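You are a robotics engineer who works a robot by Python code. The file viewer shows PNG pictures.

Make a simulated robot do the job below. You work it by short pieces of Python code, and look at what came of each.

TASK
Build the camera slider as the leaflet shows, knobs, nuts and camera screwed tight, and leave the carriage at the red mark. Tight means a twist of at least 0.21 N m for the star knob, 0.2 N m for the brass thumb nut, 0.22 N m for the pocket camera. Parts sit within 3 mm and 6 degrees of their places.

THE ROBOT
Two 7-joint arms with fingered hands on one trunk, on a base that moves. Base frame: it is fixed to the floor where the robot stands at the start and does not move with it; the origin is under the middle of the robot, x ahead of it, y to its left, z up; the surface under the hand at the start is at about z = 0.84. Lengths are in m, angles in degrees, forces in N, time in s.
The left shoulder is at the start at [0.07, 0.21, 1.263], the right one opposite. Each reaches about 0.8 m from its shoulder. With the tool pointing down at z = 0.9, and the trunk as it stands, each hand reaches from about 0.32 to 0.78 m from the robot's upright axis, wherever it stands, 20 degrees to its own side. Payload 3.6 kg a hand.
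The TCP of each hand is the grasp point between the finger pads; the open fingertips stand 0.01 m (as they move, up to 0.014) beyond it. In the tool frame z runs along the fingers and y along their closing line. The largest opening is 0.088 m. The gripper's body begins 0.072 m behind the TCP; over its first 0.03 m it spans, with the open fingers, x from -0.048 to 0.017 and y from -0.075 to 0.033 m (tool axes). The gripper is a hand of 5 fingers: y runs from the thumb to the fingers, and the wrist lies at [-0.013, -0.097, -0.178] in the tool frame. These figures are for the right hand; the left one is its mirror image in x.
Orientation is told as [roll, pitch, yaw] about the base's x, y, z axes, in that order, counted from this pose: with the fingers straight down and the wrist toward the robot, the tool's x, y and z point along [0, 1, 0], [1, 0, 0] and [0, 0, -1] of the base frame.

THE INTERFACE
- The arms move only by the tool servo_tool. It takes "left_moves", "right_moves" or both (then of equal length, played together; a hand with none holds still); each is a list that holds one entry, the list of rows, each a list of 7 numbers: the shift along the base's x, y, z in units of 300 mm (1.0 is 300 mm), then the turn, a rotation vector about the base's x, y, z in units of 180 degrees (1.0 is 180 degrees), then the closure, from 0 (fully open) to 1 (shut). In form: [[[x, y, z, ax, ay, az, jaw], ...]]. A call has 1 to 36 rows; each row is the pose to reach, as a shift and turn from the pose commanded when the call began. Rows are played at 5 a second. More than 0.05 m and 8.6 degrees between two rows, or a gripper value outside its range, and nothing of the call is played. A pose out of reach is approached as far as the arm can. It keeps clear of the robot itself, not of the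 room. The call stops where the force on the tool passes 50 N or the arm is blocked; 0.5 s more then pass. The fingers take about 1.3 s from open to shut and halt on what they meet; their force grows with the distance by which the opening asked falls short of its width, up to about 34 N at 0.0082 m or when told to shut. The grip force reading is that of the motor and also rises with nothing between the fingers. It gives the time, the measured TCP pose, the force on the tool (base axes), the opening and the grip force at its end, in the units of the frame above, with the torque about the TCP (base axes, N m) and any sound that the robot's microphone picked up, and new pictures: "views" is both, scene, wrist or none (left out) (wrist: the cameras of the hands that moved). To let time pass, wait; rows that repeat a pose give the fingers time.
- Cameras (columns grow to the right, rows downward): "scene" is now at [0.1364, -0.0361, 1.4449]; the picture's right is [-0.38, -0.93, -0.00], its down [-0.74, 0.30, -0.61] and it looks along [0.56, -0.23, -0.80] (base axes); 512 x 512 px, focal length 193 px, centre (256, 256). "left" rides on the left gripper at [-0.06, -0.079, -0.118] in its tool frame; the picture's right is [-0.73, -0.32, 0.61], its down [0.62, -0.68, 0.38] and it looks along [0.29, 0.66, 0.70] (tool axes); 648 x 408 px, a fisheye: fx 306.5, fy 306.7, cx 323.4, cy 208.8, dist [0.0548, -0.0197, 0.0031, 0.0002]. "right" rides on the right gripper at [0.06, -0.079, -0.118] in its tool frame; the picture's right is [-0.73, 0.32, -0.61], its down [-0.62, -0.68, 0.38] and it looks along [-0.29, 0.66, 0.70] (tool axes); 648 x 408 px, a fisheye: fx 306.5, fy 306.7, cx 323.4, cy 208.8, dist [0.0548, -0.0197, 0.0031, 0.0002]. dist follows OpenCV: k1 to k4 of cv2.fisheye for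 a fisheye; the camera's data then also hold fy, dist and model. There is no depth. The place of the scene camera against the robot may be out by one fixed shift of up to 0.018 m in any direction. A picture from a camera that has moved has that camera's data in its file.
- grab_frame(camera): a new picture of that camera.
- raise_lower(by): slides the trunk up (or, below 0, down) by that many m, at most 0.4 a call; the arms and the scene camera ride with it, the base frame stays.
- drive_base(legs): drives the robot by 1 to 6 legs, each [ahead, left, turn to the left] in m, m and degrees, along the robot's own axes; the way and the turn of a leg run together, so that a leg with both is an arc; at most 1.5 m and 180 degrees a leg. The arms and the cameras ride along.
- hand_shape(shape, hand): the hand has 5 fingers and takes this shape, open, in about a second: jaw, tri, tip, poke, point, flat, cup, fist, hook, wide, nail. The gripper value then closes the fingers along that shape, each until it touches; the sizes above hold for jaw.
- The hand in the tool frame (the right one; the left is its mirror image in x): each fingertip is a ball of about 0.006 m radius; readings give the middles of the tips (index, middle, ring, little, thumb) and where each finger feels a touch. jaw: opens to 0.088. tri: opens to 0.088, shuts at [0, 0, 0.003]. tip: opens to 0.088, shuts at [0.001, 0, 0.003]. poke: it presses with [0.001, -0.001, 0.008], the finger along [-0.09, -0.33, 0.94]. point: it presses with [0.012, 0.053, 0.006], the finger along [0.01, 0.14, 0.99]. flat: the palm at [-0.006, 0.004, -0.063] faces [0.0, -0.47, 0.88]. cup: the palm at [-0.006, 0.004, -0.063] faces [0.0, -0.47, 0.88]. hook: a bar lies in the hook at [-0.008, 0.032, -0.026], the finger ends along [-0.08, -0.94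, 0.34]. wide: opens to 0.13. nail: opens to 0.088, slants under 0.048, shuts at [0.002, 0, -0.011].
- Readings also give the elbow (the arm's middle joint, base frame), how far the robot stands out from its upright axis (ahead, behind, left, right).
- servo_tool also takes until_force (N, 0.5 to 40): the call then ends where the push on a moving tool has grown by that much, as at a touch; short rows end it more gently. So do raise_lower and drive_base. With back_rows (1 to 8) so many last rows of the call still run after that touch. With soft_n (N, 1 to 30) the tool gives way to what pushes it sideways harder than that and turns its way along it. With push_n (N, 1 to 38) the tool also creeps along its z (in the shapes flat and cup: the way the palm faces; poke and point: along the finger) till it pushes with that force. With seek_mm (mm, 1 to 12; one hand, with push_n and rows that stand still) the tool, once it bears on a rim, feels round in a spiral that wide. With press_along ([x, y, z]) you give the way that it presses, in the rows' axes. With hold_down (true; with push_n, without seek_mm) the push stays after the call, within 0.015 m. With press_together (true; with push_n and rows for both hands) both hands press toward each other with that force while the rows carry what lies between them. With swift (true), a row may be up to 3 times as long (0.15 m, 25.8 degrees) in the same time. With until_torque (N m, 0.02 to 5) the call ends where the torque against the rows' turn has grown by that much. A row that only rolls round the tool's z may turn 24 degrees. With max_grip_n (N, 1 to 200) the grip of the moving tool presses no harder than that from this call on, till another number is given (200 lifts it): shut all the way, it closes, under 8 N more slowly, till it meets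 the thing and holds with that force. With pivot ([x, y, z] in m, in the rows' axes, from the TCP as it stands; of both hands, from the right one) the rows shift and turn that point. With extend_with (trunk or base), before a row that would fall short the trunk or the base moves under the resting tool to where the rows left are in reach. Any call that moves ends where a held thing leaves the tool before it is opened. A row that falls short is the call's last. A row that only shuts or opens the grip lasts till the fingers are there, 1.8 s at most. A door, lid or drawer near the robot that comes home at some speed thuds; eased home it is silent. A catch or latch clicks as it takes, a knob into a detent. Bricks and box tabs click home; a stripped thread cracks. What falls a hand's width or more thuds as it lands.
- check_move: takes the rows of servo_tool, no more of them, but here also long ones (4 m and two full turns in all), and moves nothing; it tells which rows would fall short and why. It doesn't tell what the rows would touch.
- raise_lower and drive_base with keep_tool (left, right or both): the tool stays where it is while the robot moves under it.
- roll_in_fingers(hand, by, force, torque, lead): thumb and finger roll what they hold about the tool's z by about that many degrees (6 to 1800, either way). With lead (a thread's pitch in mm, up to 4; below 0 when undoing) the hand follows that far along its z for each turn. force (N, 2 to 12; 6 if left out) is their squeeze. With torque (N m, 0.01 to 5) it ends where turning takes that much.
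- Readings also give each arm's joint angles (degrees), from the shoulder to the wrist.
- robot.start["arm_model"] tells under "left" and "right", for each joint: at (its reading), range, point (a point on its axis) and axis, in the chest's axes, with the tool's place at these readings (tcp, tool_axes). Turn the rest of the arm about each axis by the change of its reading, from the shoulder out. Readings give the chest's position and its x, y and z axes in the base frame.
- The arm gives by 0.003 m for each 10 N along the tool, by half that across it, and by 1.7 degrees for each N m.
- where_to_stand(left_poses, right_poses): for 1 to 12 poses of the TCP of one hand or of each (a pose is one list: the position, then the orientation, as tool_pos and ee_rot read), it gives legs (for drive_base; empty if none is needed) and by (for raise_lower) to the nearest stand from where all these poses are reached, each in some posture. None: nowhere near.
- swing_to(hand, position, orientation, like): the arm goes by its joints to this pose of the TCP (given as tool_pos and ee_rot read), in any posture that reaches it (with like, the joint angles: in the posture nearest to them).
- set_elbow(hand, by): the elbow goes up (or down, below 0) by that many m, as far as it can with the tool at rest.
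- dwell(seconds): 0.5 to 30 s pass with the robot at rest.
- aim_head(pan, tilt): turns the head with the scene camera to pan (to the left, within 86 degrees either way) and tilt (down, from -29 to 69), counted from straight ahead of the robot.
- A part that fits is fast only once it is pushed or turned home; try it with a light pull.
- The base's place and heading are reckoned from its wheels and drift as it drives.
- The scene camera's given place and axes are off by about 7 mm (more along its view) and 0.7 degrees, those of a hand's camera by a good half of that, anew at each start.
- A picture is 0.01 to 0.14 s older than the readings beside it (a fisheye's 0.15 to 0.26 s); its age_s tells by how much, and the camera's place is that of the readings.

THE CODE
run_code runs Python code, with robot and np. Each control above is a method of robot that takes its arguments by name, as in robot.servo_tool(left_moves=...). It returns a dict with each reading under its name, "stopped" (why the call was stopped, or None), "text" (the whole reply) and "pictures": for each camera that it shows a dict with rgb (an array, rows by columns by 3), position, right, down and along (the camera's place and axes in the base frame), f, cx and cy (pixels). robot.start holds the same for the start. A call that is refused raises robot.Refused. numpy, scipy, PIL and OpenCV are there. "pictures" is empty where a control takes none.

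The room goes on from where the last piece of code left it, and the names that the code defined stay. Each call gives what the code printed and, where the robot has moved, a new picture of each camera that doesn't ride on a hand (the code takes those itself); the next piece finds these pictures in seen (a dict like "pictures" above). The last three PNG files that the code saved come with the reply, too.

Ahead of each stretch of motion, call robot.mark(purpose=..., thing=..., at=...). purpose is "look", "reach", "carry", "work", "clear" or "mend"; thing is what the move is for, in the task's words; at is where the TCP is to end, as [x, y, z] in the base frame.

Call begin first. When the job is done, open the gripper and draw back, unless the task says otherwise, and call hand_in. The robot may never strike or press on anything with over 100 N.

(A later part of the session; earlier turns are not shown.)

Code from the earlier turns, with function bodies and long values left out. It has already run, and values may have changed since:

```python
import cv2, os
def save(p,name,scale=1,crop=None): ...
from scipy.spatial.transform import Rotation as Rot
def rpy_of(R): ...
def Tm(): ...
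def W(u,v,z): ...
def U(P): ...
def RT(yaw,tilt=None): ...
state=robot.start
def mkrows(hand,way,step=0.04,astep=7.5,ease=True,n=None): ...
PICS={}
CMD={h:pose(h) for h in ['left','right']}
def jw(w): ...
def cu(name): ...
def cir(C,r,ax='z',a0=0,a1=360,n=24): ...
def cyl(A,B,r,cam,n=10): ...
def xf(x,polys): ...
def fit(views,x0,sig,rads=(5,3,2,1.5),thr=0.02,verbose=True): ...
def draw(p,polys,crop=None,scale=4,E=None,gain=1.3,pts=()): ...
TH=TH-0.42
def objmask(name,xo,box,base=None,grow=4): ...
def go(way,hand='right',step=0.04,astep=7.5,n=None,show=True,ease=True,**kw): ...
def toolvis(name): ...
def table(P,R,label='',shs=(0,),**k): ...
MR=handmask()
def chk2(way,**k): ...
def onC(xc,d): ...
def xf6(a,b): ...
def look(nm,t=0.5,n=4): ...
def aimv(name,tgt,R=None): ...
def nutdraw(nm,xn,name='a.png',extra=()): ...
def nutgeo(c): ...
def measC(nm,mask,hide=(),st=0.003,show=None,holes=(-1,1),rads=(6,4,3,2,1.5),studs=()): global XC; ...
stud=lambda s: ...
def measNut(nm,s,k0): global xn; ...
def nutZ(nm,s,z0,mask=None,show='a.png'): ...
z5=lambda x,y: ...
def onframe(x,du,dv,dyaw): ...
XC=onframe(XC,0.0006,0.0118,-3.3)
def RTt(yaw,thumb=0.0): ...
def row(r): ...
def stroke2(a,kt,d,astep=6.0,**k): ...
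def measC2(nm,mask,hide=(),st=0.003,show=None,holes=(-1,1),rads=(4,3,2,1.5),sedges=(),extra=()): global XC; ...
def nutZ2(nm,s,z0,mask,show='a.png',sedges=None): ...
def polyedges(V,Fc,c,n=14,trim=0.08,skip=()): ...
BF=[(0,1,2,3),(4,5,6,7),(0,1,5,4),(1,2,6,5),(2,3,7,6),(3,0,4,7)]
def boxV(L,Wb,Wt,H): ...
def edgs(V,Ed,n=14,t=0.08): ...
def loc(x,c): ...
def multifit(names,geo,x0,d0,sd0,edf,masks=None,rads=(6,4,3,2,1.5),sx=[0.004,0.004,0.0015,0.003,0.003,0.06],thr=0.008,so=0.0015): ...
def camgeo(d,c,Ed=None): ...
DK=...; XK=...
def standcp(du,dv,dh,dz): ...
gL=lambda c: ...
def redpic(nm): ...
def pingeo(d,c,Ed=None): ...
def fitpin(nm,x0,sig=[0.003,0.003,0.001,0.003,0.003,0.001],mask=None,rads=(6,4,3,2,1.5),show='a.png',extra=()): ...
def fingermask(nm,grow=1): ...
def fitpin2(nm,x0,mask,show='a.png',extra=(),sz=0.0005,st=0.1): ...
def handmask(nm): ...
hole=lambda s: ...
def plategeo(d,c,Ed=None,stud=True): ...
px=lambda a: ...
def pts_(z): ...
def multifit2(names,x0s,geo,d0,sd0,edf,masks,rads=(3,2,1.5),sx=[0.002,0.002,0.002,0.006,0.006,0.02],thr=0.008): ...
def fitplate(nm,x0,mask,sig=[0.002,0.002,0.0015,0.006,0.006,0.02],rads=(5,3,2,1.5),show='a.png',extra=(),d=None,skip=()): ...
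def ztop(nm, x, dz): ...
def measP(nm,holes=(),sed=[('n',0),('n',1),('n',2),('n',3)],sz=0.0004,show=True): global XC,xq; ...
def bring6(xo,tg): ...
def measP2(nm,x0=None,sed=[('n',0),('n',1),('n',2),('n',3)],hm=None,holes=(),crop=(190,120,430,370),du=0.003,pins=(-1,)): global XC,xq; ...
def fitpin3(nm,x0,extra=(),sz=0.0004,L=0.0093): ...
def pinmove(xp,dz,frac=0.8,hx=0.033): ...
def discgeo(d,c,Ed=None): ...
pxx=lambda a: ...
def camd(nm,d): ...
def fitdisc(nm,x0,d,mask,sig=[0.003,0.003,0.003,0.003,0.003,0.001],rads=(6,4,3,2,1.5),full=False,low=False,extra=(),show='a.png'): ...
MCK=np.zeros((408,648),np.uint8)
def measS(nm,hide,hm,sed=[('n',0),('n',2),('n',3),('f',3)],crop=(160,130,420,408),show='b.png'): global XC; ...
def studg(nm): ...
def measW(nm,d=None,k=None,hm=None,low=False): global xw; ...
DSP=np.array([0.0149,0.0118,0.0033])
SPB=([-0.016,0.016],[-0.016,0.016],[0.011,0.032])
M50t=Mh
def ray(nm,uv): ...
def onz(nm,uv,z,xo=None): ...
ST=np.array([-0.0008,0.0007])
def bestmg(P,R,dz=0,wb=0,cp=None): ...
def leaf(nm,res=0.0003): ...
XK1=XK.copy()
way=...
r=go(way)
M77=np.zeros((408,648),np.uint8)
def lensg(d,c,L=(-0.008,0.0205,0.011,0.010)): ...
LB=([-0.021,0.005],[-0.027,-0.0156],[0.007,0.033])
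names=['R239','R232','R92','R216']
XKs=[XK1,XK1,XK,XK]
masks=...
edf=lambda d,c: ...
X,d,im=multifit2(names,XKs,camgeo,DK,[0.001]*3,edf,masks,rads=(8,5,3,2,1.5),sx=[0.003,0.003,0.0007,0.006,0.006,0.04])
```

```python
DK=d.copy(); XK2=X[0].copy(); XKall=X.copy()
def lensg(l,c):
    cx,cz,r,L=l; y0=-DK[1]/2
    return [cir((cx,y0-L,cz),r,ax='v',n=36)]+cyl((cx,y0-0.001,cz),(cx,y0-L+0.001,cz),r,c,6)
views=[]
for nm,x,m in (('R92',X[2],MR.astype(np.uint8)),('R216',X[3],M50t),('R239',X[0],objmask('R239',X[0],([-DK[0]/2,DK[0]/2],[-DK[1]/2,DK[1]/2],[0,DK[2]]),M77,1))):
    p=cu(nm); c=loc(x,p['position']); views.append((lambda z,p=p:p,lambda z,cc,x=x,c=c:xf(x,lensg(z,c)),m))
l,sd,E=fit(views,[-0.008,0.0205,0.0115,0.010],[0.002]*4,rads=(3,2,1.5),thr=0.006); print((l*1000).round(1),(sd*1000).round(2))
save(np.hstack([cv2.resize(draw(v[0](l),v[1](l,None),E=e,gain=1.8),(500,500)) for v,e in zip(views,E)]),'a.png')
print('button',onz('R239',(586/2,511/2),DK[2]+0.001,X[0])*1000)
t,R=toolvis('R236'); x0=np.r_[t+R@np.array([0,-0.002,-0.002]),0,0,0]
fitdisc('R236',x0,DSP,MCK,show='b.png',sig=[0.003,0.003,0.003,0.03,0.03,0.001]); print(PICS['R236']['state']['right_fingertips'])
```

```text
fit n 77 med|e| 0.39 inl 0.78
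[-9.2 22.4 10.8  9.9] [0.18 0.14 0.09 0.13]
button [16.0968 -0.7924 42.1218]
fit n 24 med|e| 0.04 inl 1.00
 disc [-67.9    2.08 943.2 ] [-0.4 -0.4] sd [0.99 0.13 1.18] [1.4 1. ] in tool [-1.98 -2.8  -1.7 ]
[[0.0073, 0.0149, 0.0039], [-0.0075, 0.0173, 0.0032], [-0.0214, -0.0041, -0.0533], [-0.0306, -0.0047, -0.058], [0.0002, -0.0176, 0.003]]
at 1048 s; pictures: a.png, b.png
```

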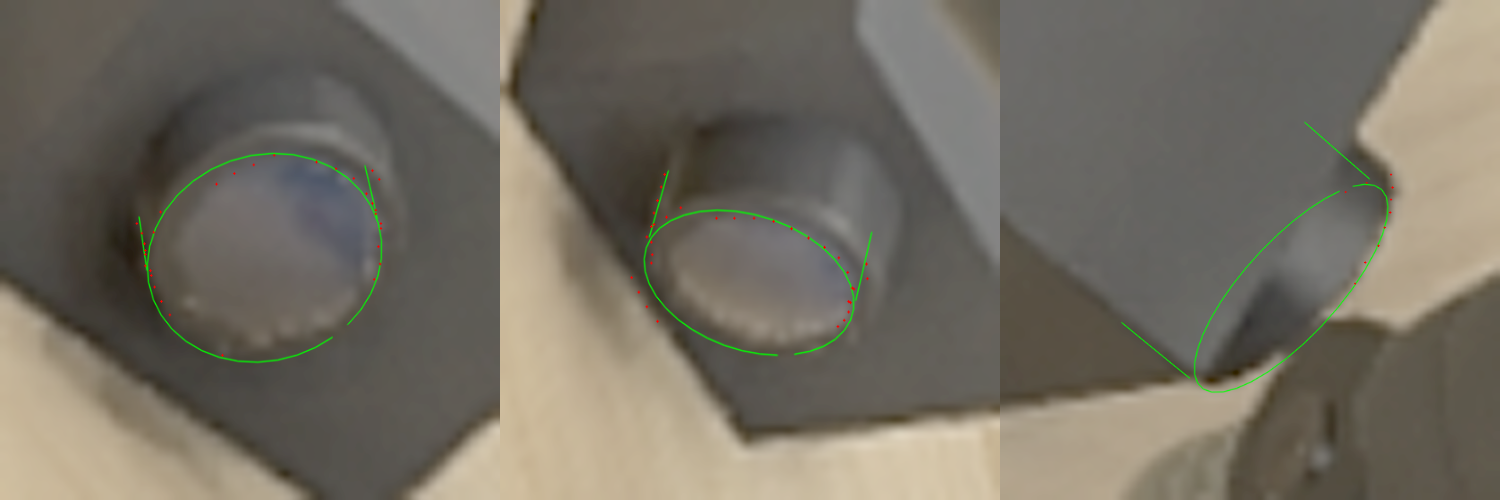

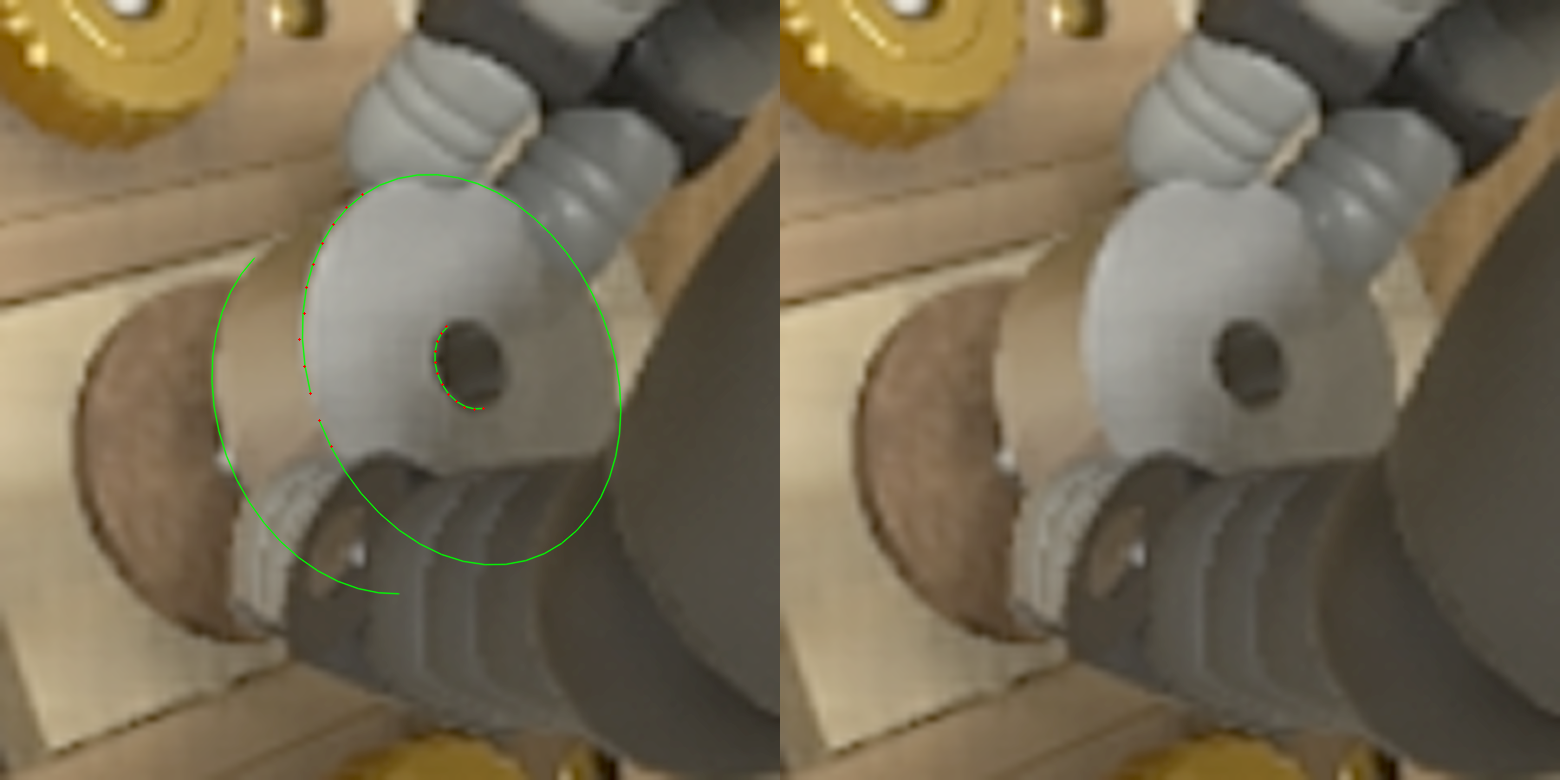

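```python
LENS=np.array([-0.0085,0.023,0.012,0.010])
Rg=RTt(-57,1.5); ty=(Tm().T@Rg)[:,1]
tgt=XK2[:3]+ty*0.0023; tgt[2]=XK2[2]+DK[2]-0.008
pos,Rc=aimv('R239',tgt,Rg); print(U(pos),rpy_of(Rc)-[0,0,TH])
way=[(pos+[0,0,0.025],Rc,None,0.012),(pos,Rc,None,0.012)]
chk2(way)
r=go(way); look('R240')
def measK(nm,x0,hm,sig=[0.003,0.003,0.003,0.02,0.02,0.05],rads=(6,4,3,2,1.5),show='a.png',extra=(),thr=0.006):
    p=cu(nm); c=loc(x0,p['position']); G=camgeo(DK,c); M=hm
    if c[1]<0: M=objmask(nm,x0,([-0.0215,0.0045],[-0.027,-0.0157],[0.010,0.036]),hm,1)
    x,sd,E=fit([(lambda x:p,lambda x,cc:xf(x,G),M)],x0,sig,rads=rads,thr=thr); t,R=toolvis(nm)
    Rk=Rot.from_rotvec(x[3:]).as_matrix(); yk=np.degrees(np.arctan2(Rk[1,0],Rk[0,0]))
    print(' cam',(x[:3]*1000).round(2),'axis lean',np.degrees(Rk[:2,2]).round(2),'heading %.1f'%yk,'sd',(sd[:3]*1000).round(2),np.degrees(sd[3:]).round(2),'in tool',(R.T@(x[:3]-t)*1000).round(2))
    if show: save(draw(p,xf(x,G)+list(extra),crop=(170,170,400,408),scale=4.5,E=E[0],gain=1.8),show)
    return x
XK3=measK('R240',XK2,M77,sig=[0.002,0.002,0.001,0.005,0.005,0.02])
```

```text
[0.5579 0.4396 0.8762] [  0.2953  -1.7334 -57.3998]
5 every row is in reach
t 1049.3 stopped: None
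  right uvz [0.5588 0.4391 0.8767] rot [ -0.2  -1.6 -57.1] F(uvz) [ 0.4  0.3 -0.4] T [ 0.04 -0.01  0.05] w 0.0768 gf 0.0 q [48.7, 61.3, -78.6, 46.2, 47.8, -56.1, 99.5]
   right joints allow a turn about the tool's z of : [20.0, -50.0]
  err mm [ 0.9 -0.5  0.5] deg [-0.49 -0.16  0.27] chest z 1.3118 elbow [0.5219 0.1255 1.2041]
fit n 68 med|e| 0.21 inl 0.91
 cam [558.15 437.06 842.4 ] axis lean [-0.22 -0.14] heading 32.6 sd [0.3  0.08 0.59] [0.16 0.19 0.14] in tool [-0.2  -3.83 33.19]
at 1050 s; pictures: scene, a.png
```

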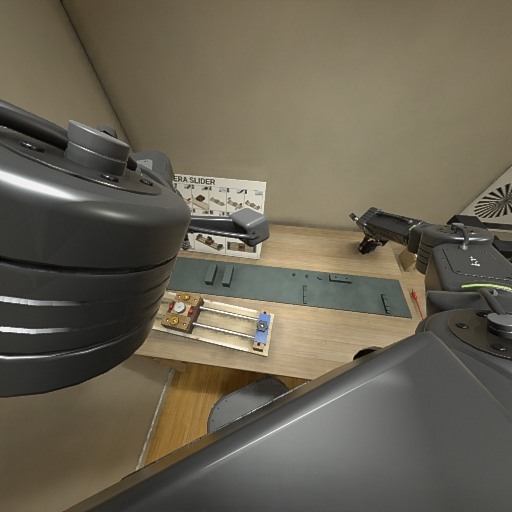

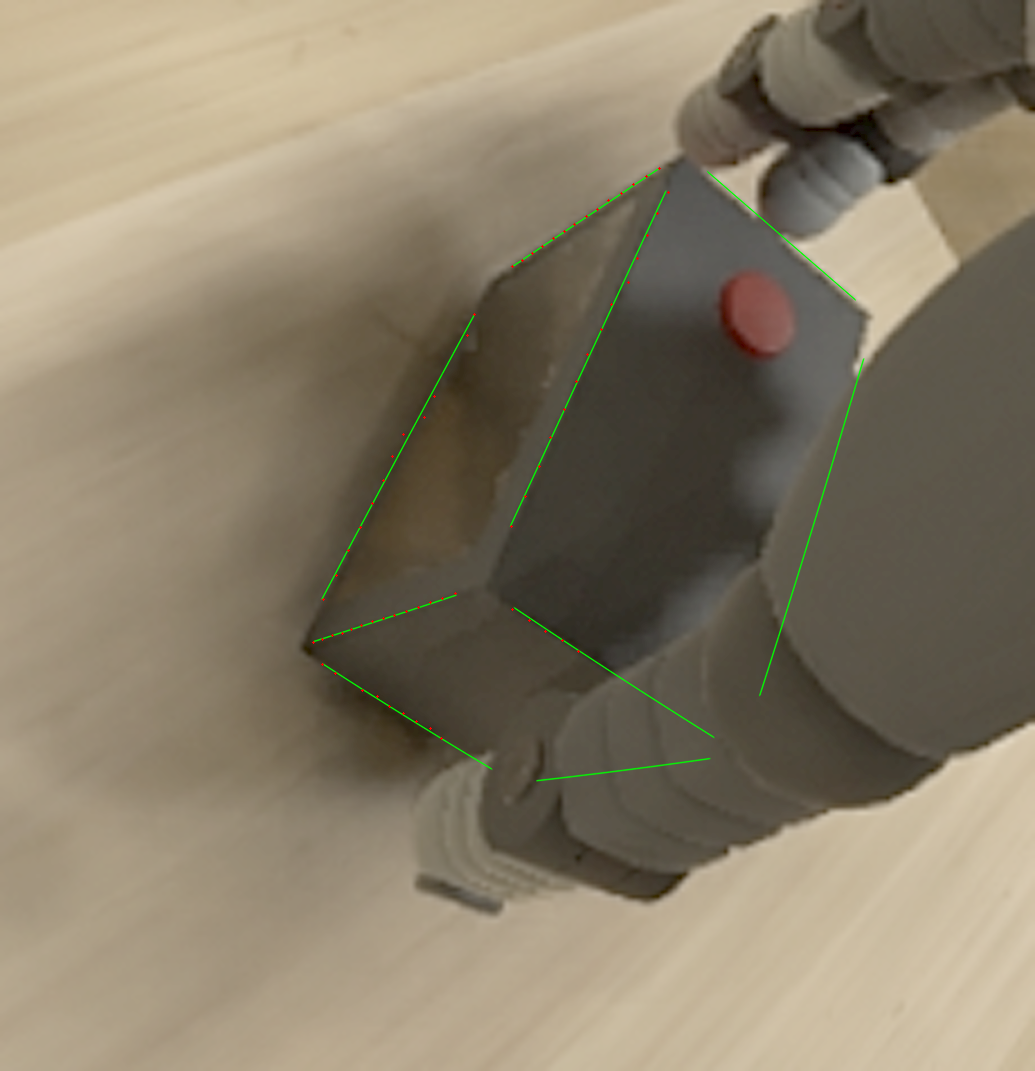

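```python
p,R=CMD['right']
r=go([(p+R@np.array([0,-0.0007,0]),R,1.0)],max_grip_n=14,ease=False); print(r['right_fingertips'],r.get('right_touch'))
look('R241')
M57k=np.zeros((408,648),np.uint8)
cv2.fillPoly(M57k,[np.array([(309,208),(330,178),(355,152),(400,135),(440,132),(648,170),(648,408),(515,408),(450,310),(380,358),(330,366),(285,360),(264,350),(265,322),(290,309),(320,303),(338,294),(341,270),(362,240),(345,236),(328,231),(312,222)])],1)
XK4=measK('R241',XK3,M57k,sig=[0.002,0.002,0.001,0.02,0.02,0.03])
```

```text
t 1051.3 stopped: None
  right uvz [0.5589 0.4395 0.8746] rot [ -0.2  -1.7 -57.1] F(uvz) [ 0.2 -0.8 -0.1] T [0.03 0.   0.01] w 0.052 gf 13.7 q [48.8, 61.0, -78.6, 45.9, 47.7, -56.0, 99.4]
   right_touch : [[0.0072, 0.0299, 0.0027], [-0.0079, 0.0295, 0.003], None, None, [0.0003, -0.0297, 0.0016]]
   right joints allow a turn about the tool's z of : [20.0, -50.0]
  err mm [ 1.6  0.3 -1.6] deg [-0.43 -0.24  0.27] chest z 1.3118 elbow [0.5228 0.1226 1.2027]
[[0.0064, 0.0324, 0.0031], [-0.0068, 0.0333, 0.0031], [-0.0211, -0.0049, -0.0473], [-0.0296, -0.0072, -0.0543], [-0.0002, -0.033, 0.0017]] [[0.0072, 0.0299, 0.0027], [-0.0079, 0.0295, 0.003], None, None, [0.0003, -0.0297, 0.0016]]
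fit n 58 med|e| 0.22 inl 0.78
 cam [557.87 436.21 843.04] axis lean [-0.16 -0.36] heading 32.4 sd [0.37 0.1  0.71] [0.22 0.32 0.17] in tool [-0.57 -3.96 32.63]
at 1052 s; pictures: scene, a.png
```

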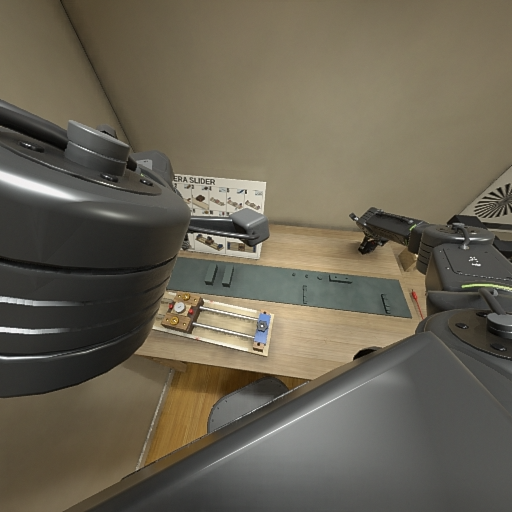

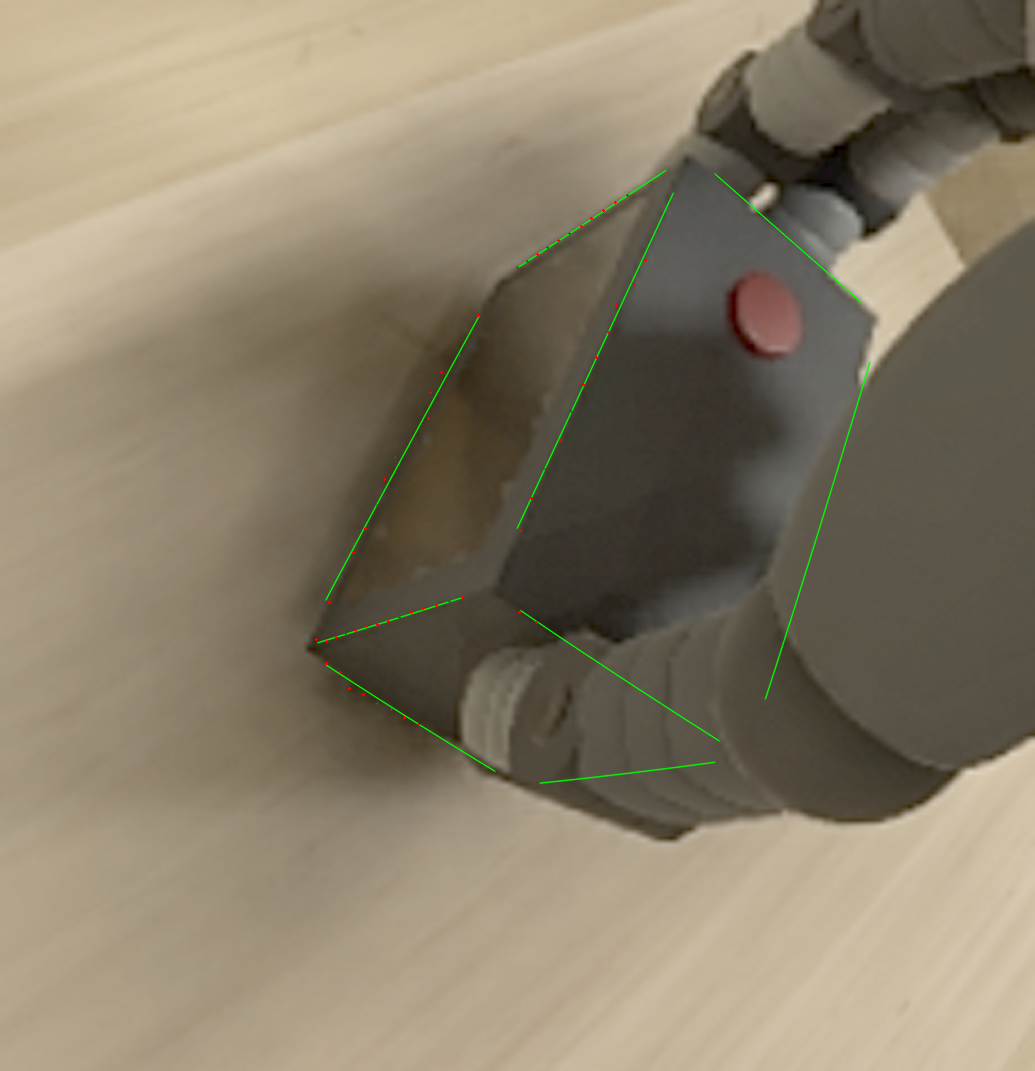

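```python
_mk0=globals().get('_mk0',mkrows)
def mkrows(*a,**k):
    rows,last=_mk0(*a,**k); prev=np.zeros(3)
    for r_ in rows:
        v=np.array(r_[3:6]); n=np.linalg.norm(v)
        if n>0.5:
            w=v-2*v/n
            if np.linalg.norm(w-prev)<np.linalg.norm(v-prev): v=w; r_[3:6]=[float(x) for x in w]
        prev=v
    return rows,last
p,R=CMD['right']; u0=U(p)
stud=onC(XC,[ST[0],ST[1],0.0313]); print(stud)
Rf=RTt(170,1.5); kb=np.array([-0.0005,-0.0039,0.033])
pf=stud+[0,0,0.014]-(Tm().T@Rf)@kb
way=[(p+[0,0,0.012],R,None,0.012),(W(u0[0]-0.01,u0[1]-0.012,0.93),RTt(-49,1.5),None,0.04),(W(0.40,0.27,1.02),RTt(8,1.5),None,0.045),(W(0.15,0.08,1.03),RTt(80,1.5),None,0.045),(W(-0.04,0.006,1.005),RTt(153,1.5),None,0.045),(W(*pf),Rf,None,0.025)]
r=chk2(way,astep=8.4); print(r['text'][:400]); print(pf)
```

```text
[-0.0694  0.0021  0.9279]
31 every row is in reach
every row is in reach
right fingertips at the last pose, as now bent (base frame): [[0.449, -0.023, 0.972], [0.456, -0.011, 0.972], [0.497, -0.022, 1.025], [0.503, -0.016, 1.03], [0.506, -0.054, 0.971]]
[-0.0694 -0.001   0.975 ]
at 1052 s; pictures: scene
```

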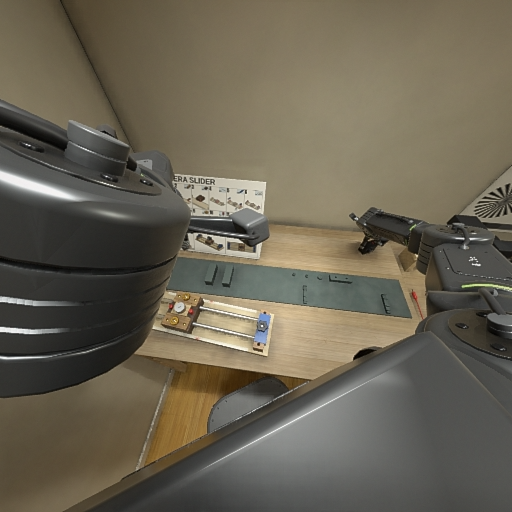

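```python
robot.mark(purpose='carry',thing='pocket camera',at=[float(x) for x in W(pf[0],pf[1],0.958)])
r=go(way,astep=8.4); print(r['right_fingertips'],r.get('right_touch'))
look('R242',t=0.8); print(state['right_mean force']); save(PICS['R242'],'a.png',2)
```

```text
t 1059.9 stopped: None
  right uvz [-0.0672 -0.0025  0.9746] rot [ -0.4  -1.6 170.2] F(uvz) [-0.9  0.1 -1.4] T [0.   0.01 0.  ] w 0.0519 gf 13.8 q [71.6, 6.4, -92.4, 68.8, 113.0, -69.8, -82.3]
   right_touch : [[0.0076, 0.029, 0.0034], [-0.0083, 0.0285, 0.0028], None, None, [-0.0003, -0.0283, 0.0036]]
   right joints allow a turn about the tool's z of : [50.0, -30.0]
  err mm [ 2.1 -1.6 -0.4] deg [-0.03  0.41  0.18] chest z 1.3107 elbow [0.2267 0.1122 1.2111]
[[0.0077, 0.0322, 0.004], [-0.0065, 0.0315, 0.0025], [-0.0213, -0.0043, -0.0545], [-0.031, -0.0048, -0.059], [-0.0002, -0.033, 0.0017]] [[0.0076, 0.029, 0.0034], [-0.0083, 0.0285, 0.0028], None, None, [-0.0003, -0.0283, 0.0036]]
[0.21, -0.11, -1.09]
at 1061 s; pictures: scene, a.png
```

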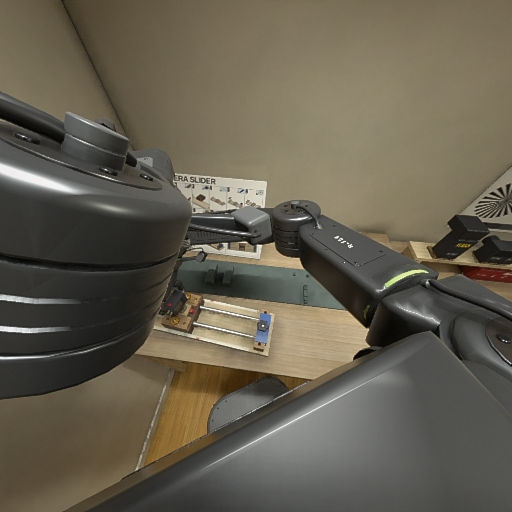

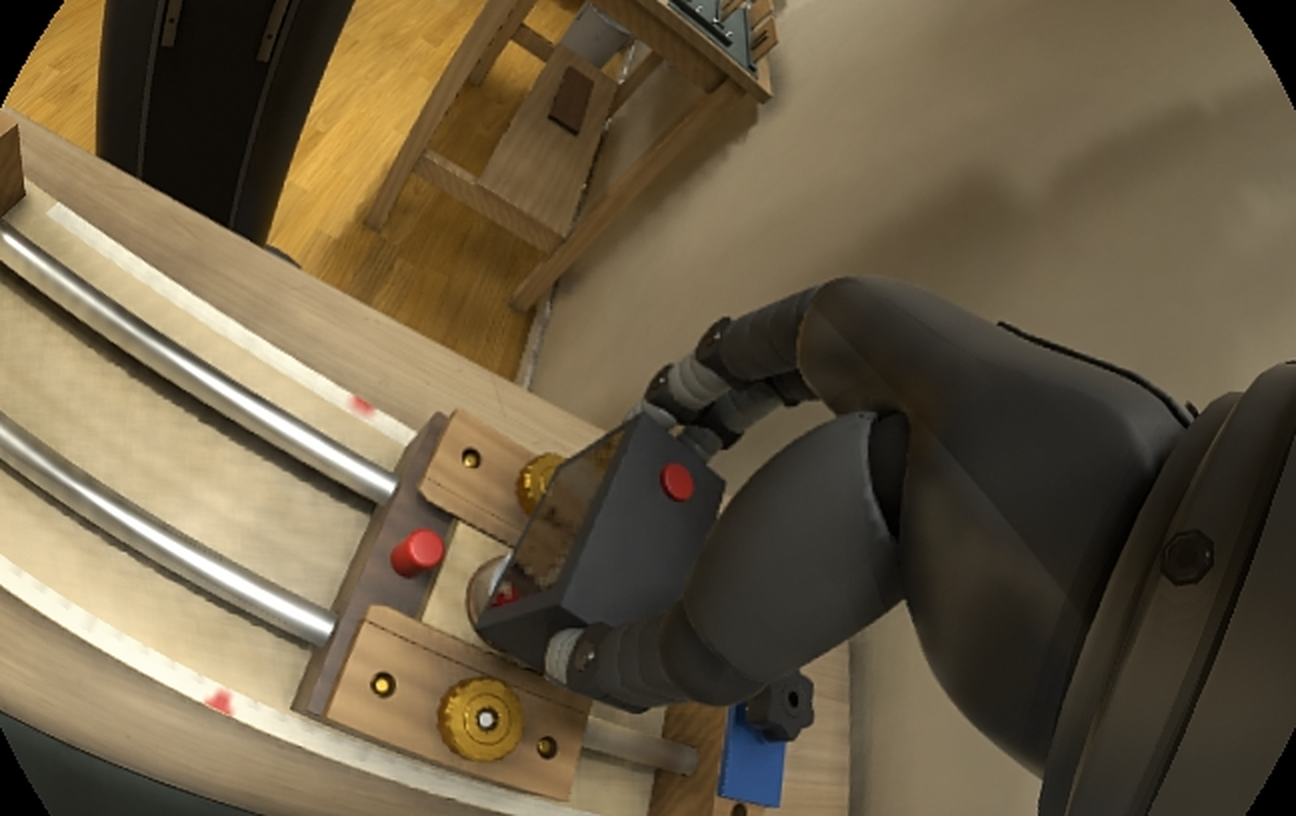

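```python
def heldguess(nm,nm0,x0):
    t0,R0_=toolvis(nm0); t,R=toolvis(nm); D=R@R0_.T
    return np.r_[t+D@(x0[:3]-t0),(Rot.from_matrix(D)*Rot.from_rotvec(x0[3:])).as_rotvec()]
KBOX=([-0.029,0.029],[-0.016,0.016],[0,0.0415]); LBOX=([-0.0215,0.0045],[-0.027,-0.0157],[0.010,0.036])
xk=measK('R242',heldguess('R242','R241',XK4),M57k,sig=[0.002,0.002,0.001,0.03,0.03,0.05])
measS('R242',[(xk,KBOX),(xk,LBOX),(XC,SPB)],M57k,crop=(130,170,400,408))
def rep(xk,xc=None):
    xc=XC if xc is None else xc; Ri=Rot.from_rotvec(xc[3:]).inv(); d=Ri.apply(xk[:3]-xc[:3]); a=(Ri*Rot.from_rotvec(xk[3:])).as_matrix()
    print(' socket-stud',((d[:2]-ST)*1000).round(2),'bottom over spacer %.2f'%(d[2]*1000-26.1),'lean',np.degrees(a[:2,2]).round(2),'heading %.1f'%np.degrees(np.arctan2(a[1,0],a[0,0])))
rep(xk)
```

```text
fit n 59 med|e| 0.18 inl 0.86
 cam [-67.23   0.4  941.5 ] axis lean [-0.6  -0.65] heading -99.7 sd [0.24 0.3  0.65] [0.34 0.26 0.17] in tool [-0.16 -4.86 32.87]
fit n 169 med|e| 0.16 inl 0.89
 car [-68.12   1.93 897.48] [ 0.52 -0.03 -0.87] sd [0.06 0.1  0.26]
 socket-stud [ 1.73 -1.82] bottom over spacer 17.93 lean [-0.56 -0.14] heading -98.9
at 1061 s; pictures: a.png, b.png
```

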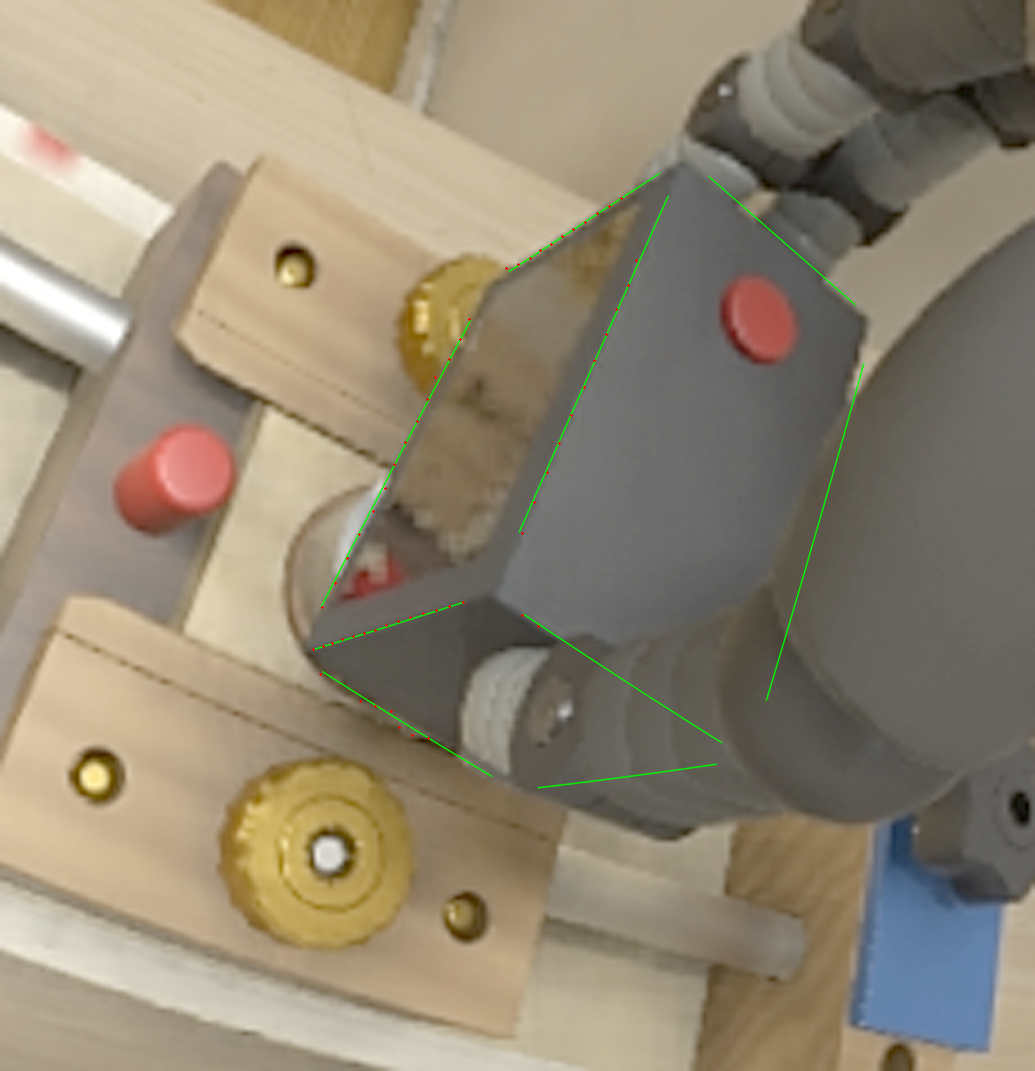

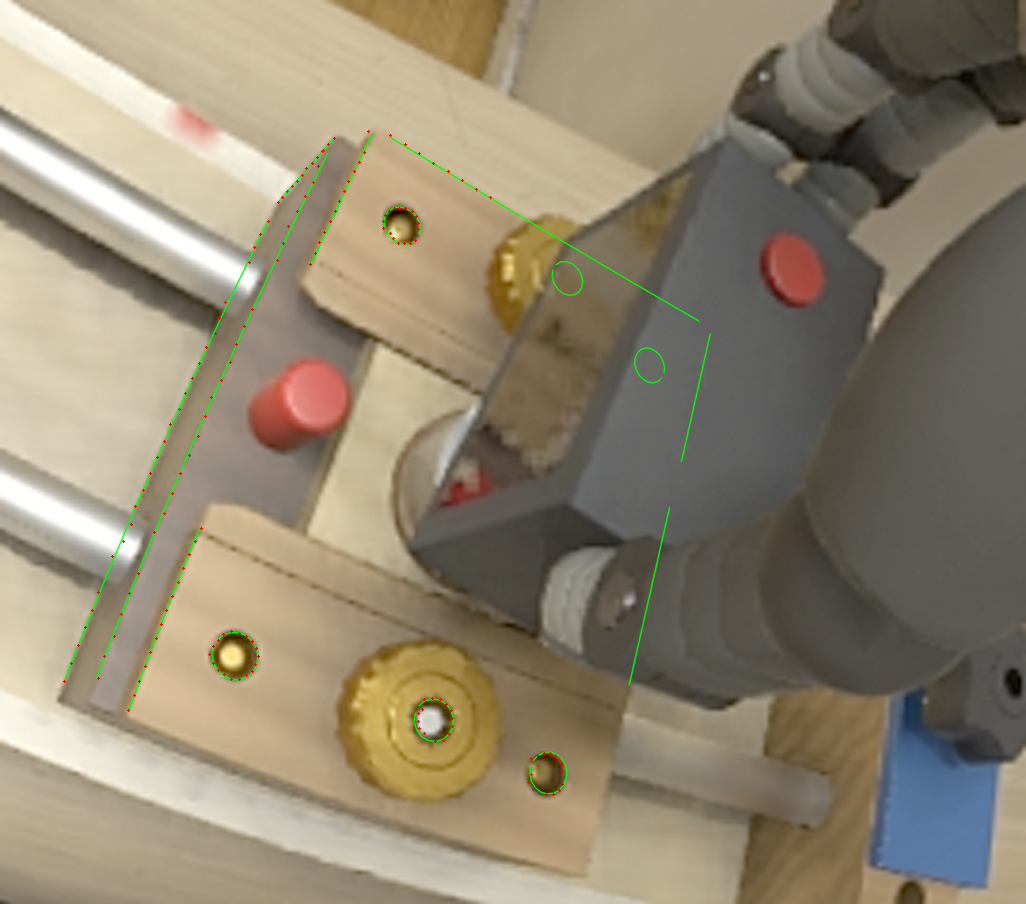

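```python
def camgeo2(d,c,Ed=None):
    V=boxV(d[0],d[1],d[1],d[2]); Ed=polyedges(V,BF,c) if Ed is None else Ed
    a0=np.degrees(np.arctan2(c[1]-d[4],c[0]-d[3]))
    return edgs(V,Ed,n=20,t=0.06)+[cir((d[3],d[4],d[2]+d[6]),d[5],a0=a0+100,a1=a0+260,n=10),cir((d[3],d[4],d[2]),d[5],a0=a0-60,a1=a0+60,n=8)]
def mk_mask(polys):
    M=np.zeros((408,648),np.uint8)
    for P in polys: cv2.fillPoly(M,[np.array(P)],1)
    return M
THB=[(436,205),(410,206),(385,220),(362,240),(348,262),(341,292),(318,305),(298,310),(280,311),(270,320),(269,338),(285,350),(322,360),(380,358),(450,310),(515,408),(648,408),(648,170),(440,132),(400,135),(355,152),(330,178),(312,204),(322,205),(336,212),(349,220),(360,226),(372,218),(405,200)]
M57k=mk_mask([THB])
THO=[(436,205),(410,206),(385,220),(362,240),(347,262),(339,292),(318,306),(296,320),(280,324),(262,338),(258,366),(280,376),(322,373),(380,352),(450,310),(515,408),(648,408),(648,170),(440,132),(400,135),(355,152),(335,172),(318,195),(324,207),(338,211),(342,221),(354,225),(372,213),(405,198)]
M77=mk_mask([THO])
names=['R239','R240','R241','R242','R232','R92']
x0s=[XK2,XK3,XK4,xk,XKall[1],XKall[2]]
masks=[M77,M77,M57k,M57k,objmask('R232',XKall[1],LBOX,M50t,1),objmask('R92',XKall[2],LBOX,MR.astype(np.uint8),1)]
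masks[0]=objmask('R239',XK2,LBOX,M77,1)
X,d,im=multifit2(names,x0s,camgeo2,np.r_[DK,0.016,0,0.0042,0.0012],[0.0005]*3+[0.001]*3+[0.0006],edf,masks,rads=(3,2,1.5),sx=[0.002,0.002,0.0005,0.006,0.006,0.02]); save(im[:1400],'a.png'); save(im[1400:],'b.png')
```

```text
fit n 821 med|e| 0.14 inl 0.91
dims [56.65 31.34 41.09 17.1  -0.59  4.34  0.93] sd [0.12 0.11 0.1  0.13 0.1  0.11 0.25]
  R239 [558.5 436.5 842. ] [ 0.3  0.2 33. ]
  R240 [558.2 437.2 842.1] [ 0.2 -0.2 32.7]
  R241 [557.9 436.3 843. ] [ 0.3 -0.2 32.5]
  R242 [-67.1   0.6 941.3] [  1.2   0.1 -99.8]
  R232 [558.9 435.3 842.8] [ 0.2 -0.1 33.6]
  R92 [561.5 433.7 840.8] [ 0.4 -0.2 32.8]
at 1061 s; pictures: a.png, b.png
```

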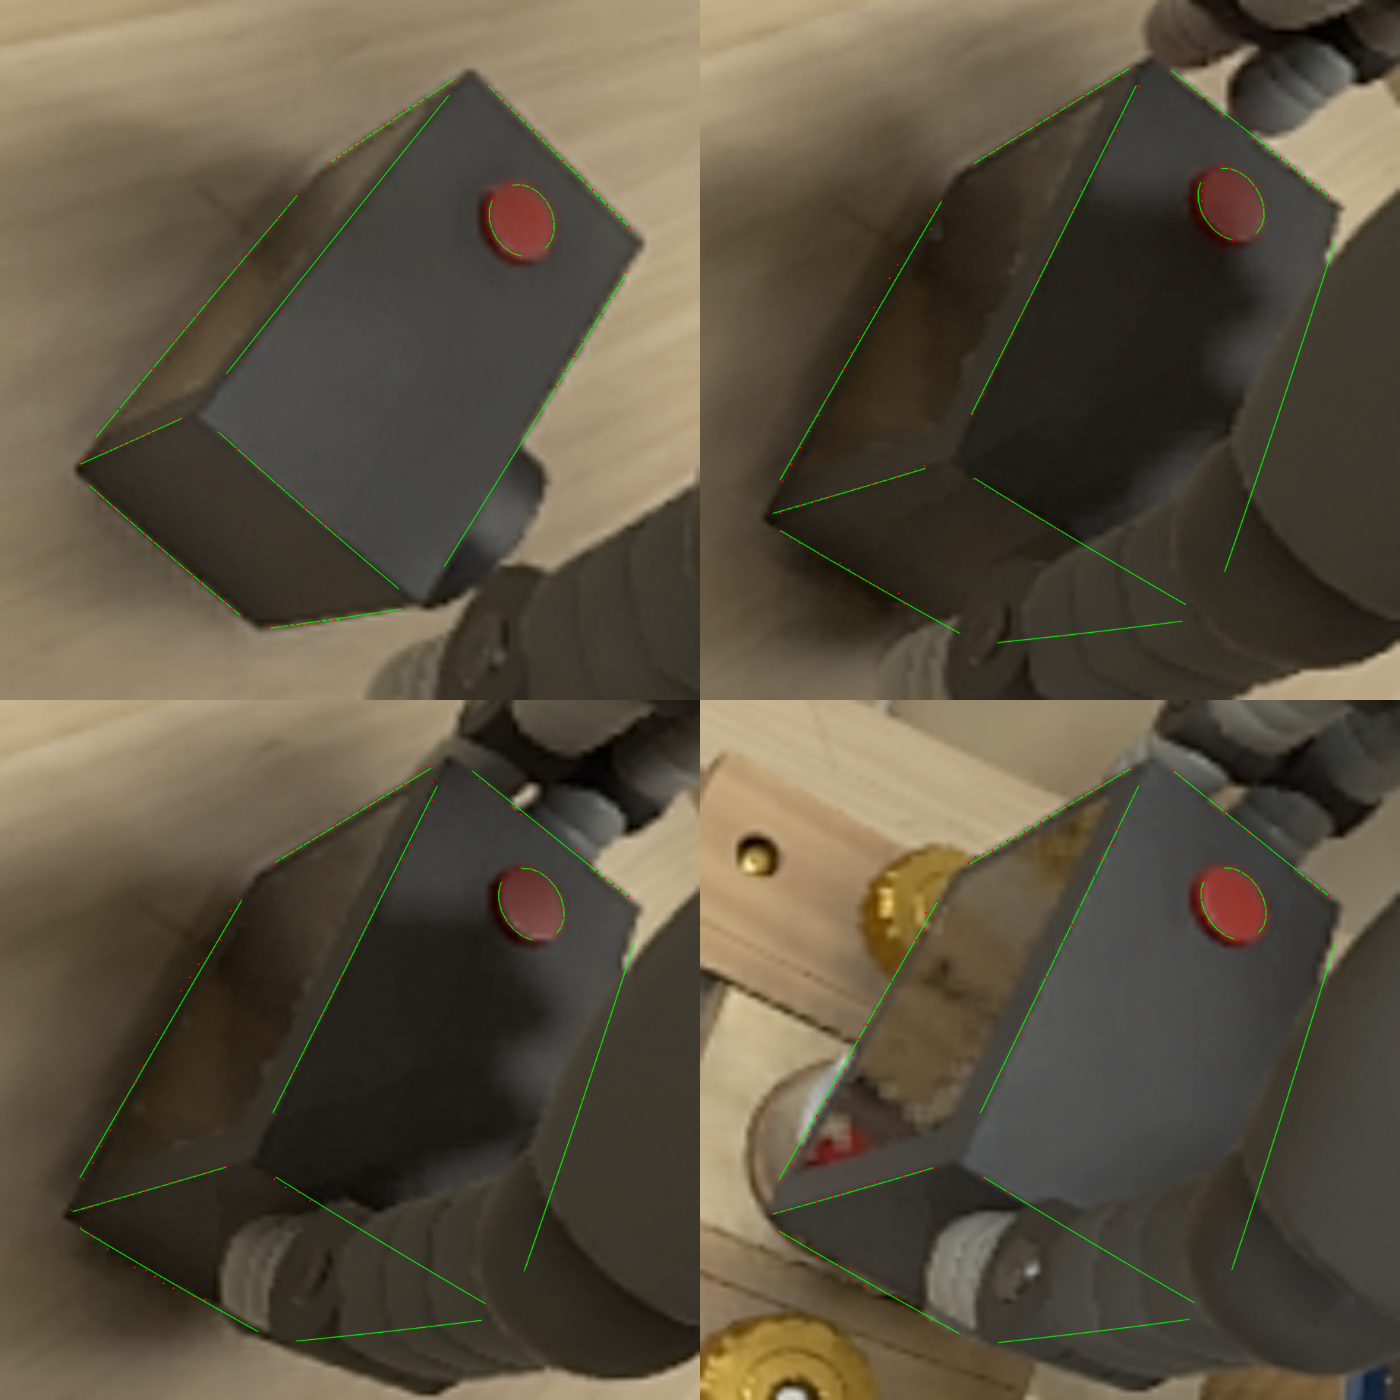

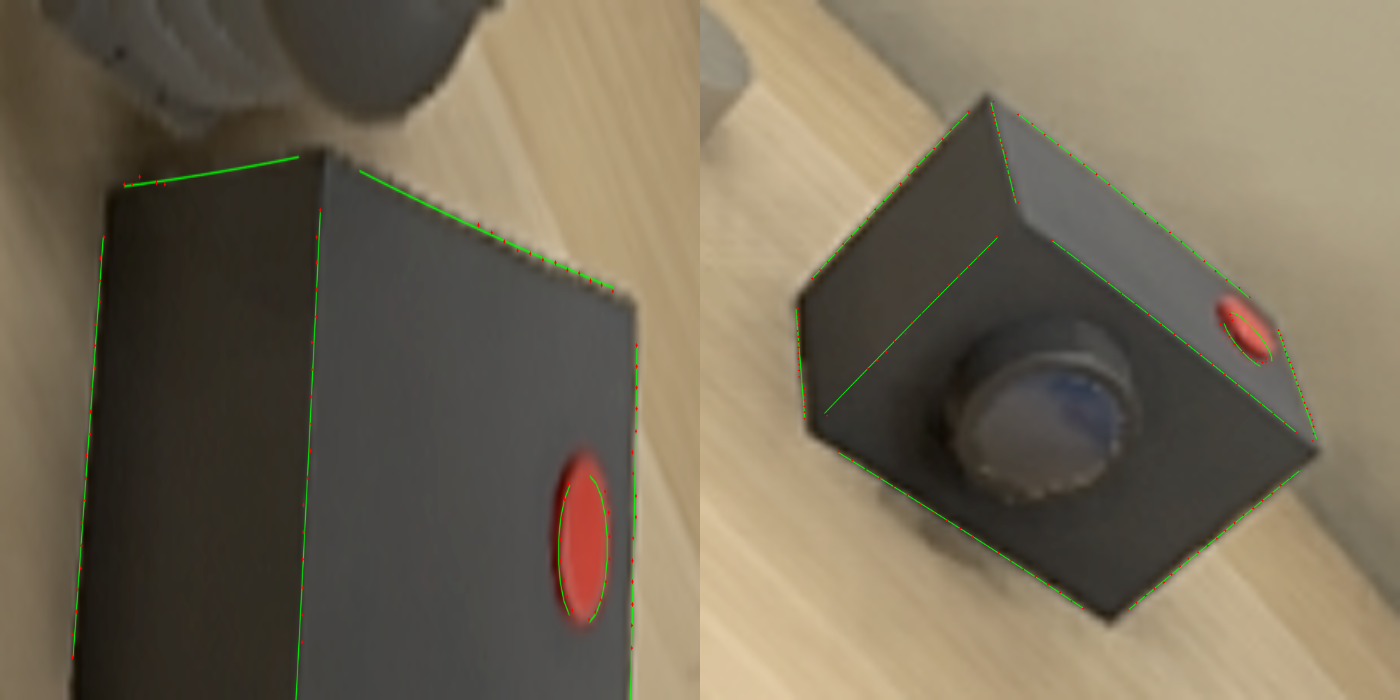

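```python
DK2=d.copy(); DK=d[:3].copy(); xk=X[3].copy()
def measK(nm,x0,hm,sig=[0.002,0.002,0.001,0.02,0.02,0.05],rads=(5,3,2,1.5),show='a.png',extra=(),thr=0.006):
    p=cu(nm); c=loc(x0,p['position']); G=camgeo2(DK2,c); M=hm
    if c[1]<0.0: M=objmask(nm,x0,LBOX,hm,1)
    x,sd,E=fit([(lambda x:p,lambda x,cc:xf(x,G),M)],x0,sig,rads=rads,thr=thr); t,R=toolvis(nm)
    Rk=Rot.from_rotvec(x[3:]).as_matrix(); yk=np.degrees(np.arctan2(Rk[1,0],Rk[0,0]))
    print(' cam',(x[:3]*1000).round(2),'axis lean',np.degrees(Rk[:2,2]).round(2),'heading %.1f'%yk,'sd',(sd[:3]*1000).round(2),np.degrees(sd[3:]).round(2),'in tool',(R.T@(x[:3]-t)*1000).round(2))
    if show: save(draw(p,xf(x,G)+list(extra),crop=(170,170,400,408),scale=4.2,E=E[0],gain=1.8),show)
    return x
def headK(xk):
    a=(Rot.from_rotvec(XC[3:]).inv()*Rot.from_rotvec(xk[3:])).as_matrix(); return np.arctan2(a[1,0],a[0,0])
rep(xk)
tg=xf6(XC,np.r_[ST[0],ST[1],0.0313+0.003,0,0,headK(xk)])
pos,Rc=bring6(xk,tg); print((pos-CMD['right'][0])@Tm()*1000)
r=go([(pos,Rc,None,0.005)]); look('R243')
xk=measK('R243',heldguess('R243','R242',xk),M57k); measS('R243',[(xk,KBOX),(xk,LBOX),(XC,SPB)],M57k,crop=(130,170,400,408)); rep(xk)
```

```text
socket-stud [ 1.88 -1.66] bottom over spacer 17.77 lean [-0.73 -0.24] heading -98.9
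[-1.4207  1.9101 -9.5473]
t 1061.7 stopped: None
  right uvz [-0.0683  0.0006  0.9663] rot [ -0.8  -1.7 170.2] F(uvz) [-1.1  0.3 -1.2] T [-0.01 -0.03 -0.02] w 0.0519 gf 13.7 q [70.5, 6.1, -92.2, 67.0, 112.7, -69.7, -84.1]
   right_touch : [[0.0073, 0.0288, 0.0037], [-0.0066, 0.0296, 0.0027], None, None, [0.0, -0.0285, 0.0027]]
   right joints allow a turn about the tool's z of : [50.0, -30.0]
  err mm [ 2.5 -0.3  0.8] deg [0.17 0.09 0.16] chest z 1.3107 elbow [0.2297 0.1067 1.2065]
fit n 131 med|e| 0.18 inl 0.92
 cam [-67.37   2.02 931.54] axis lean [-0.62  0.01] heading -100.3 sd [0.11 0.13 0.17] [0.2  0.16 0.1 ] in tool [-0.23 -4.26 33.72]
fit n 167 med|e| 0.18 inl 0.87
 car [-66.73   1.11 897.91] [ 0.49 -0.12 -0.91] sd [0.06 0.11 0.24]
 socket-stud [0.2  0.48] bottom over spacer 7.52 lean [-0.51  0.49] heading -99.4
at 1062 s; pictures: scene, a.png, b.png
```

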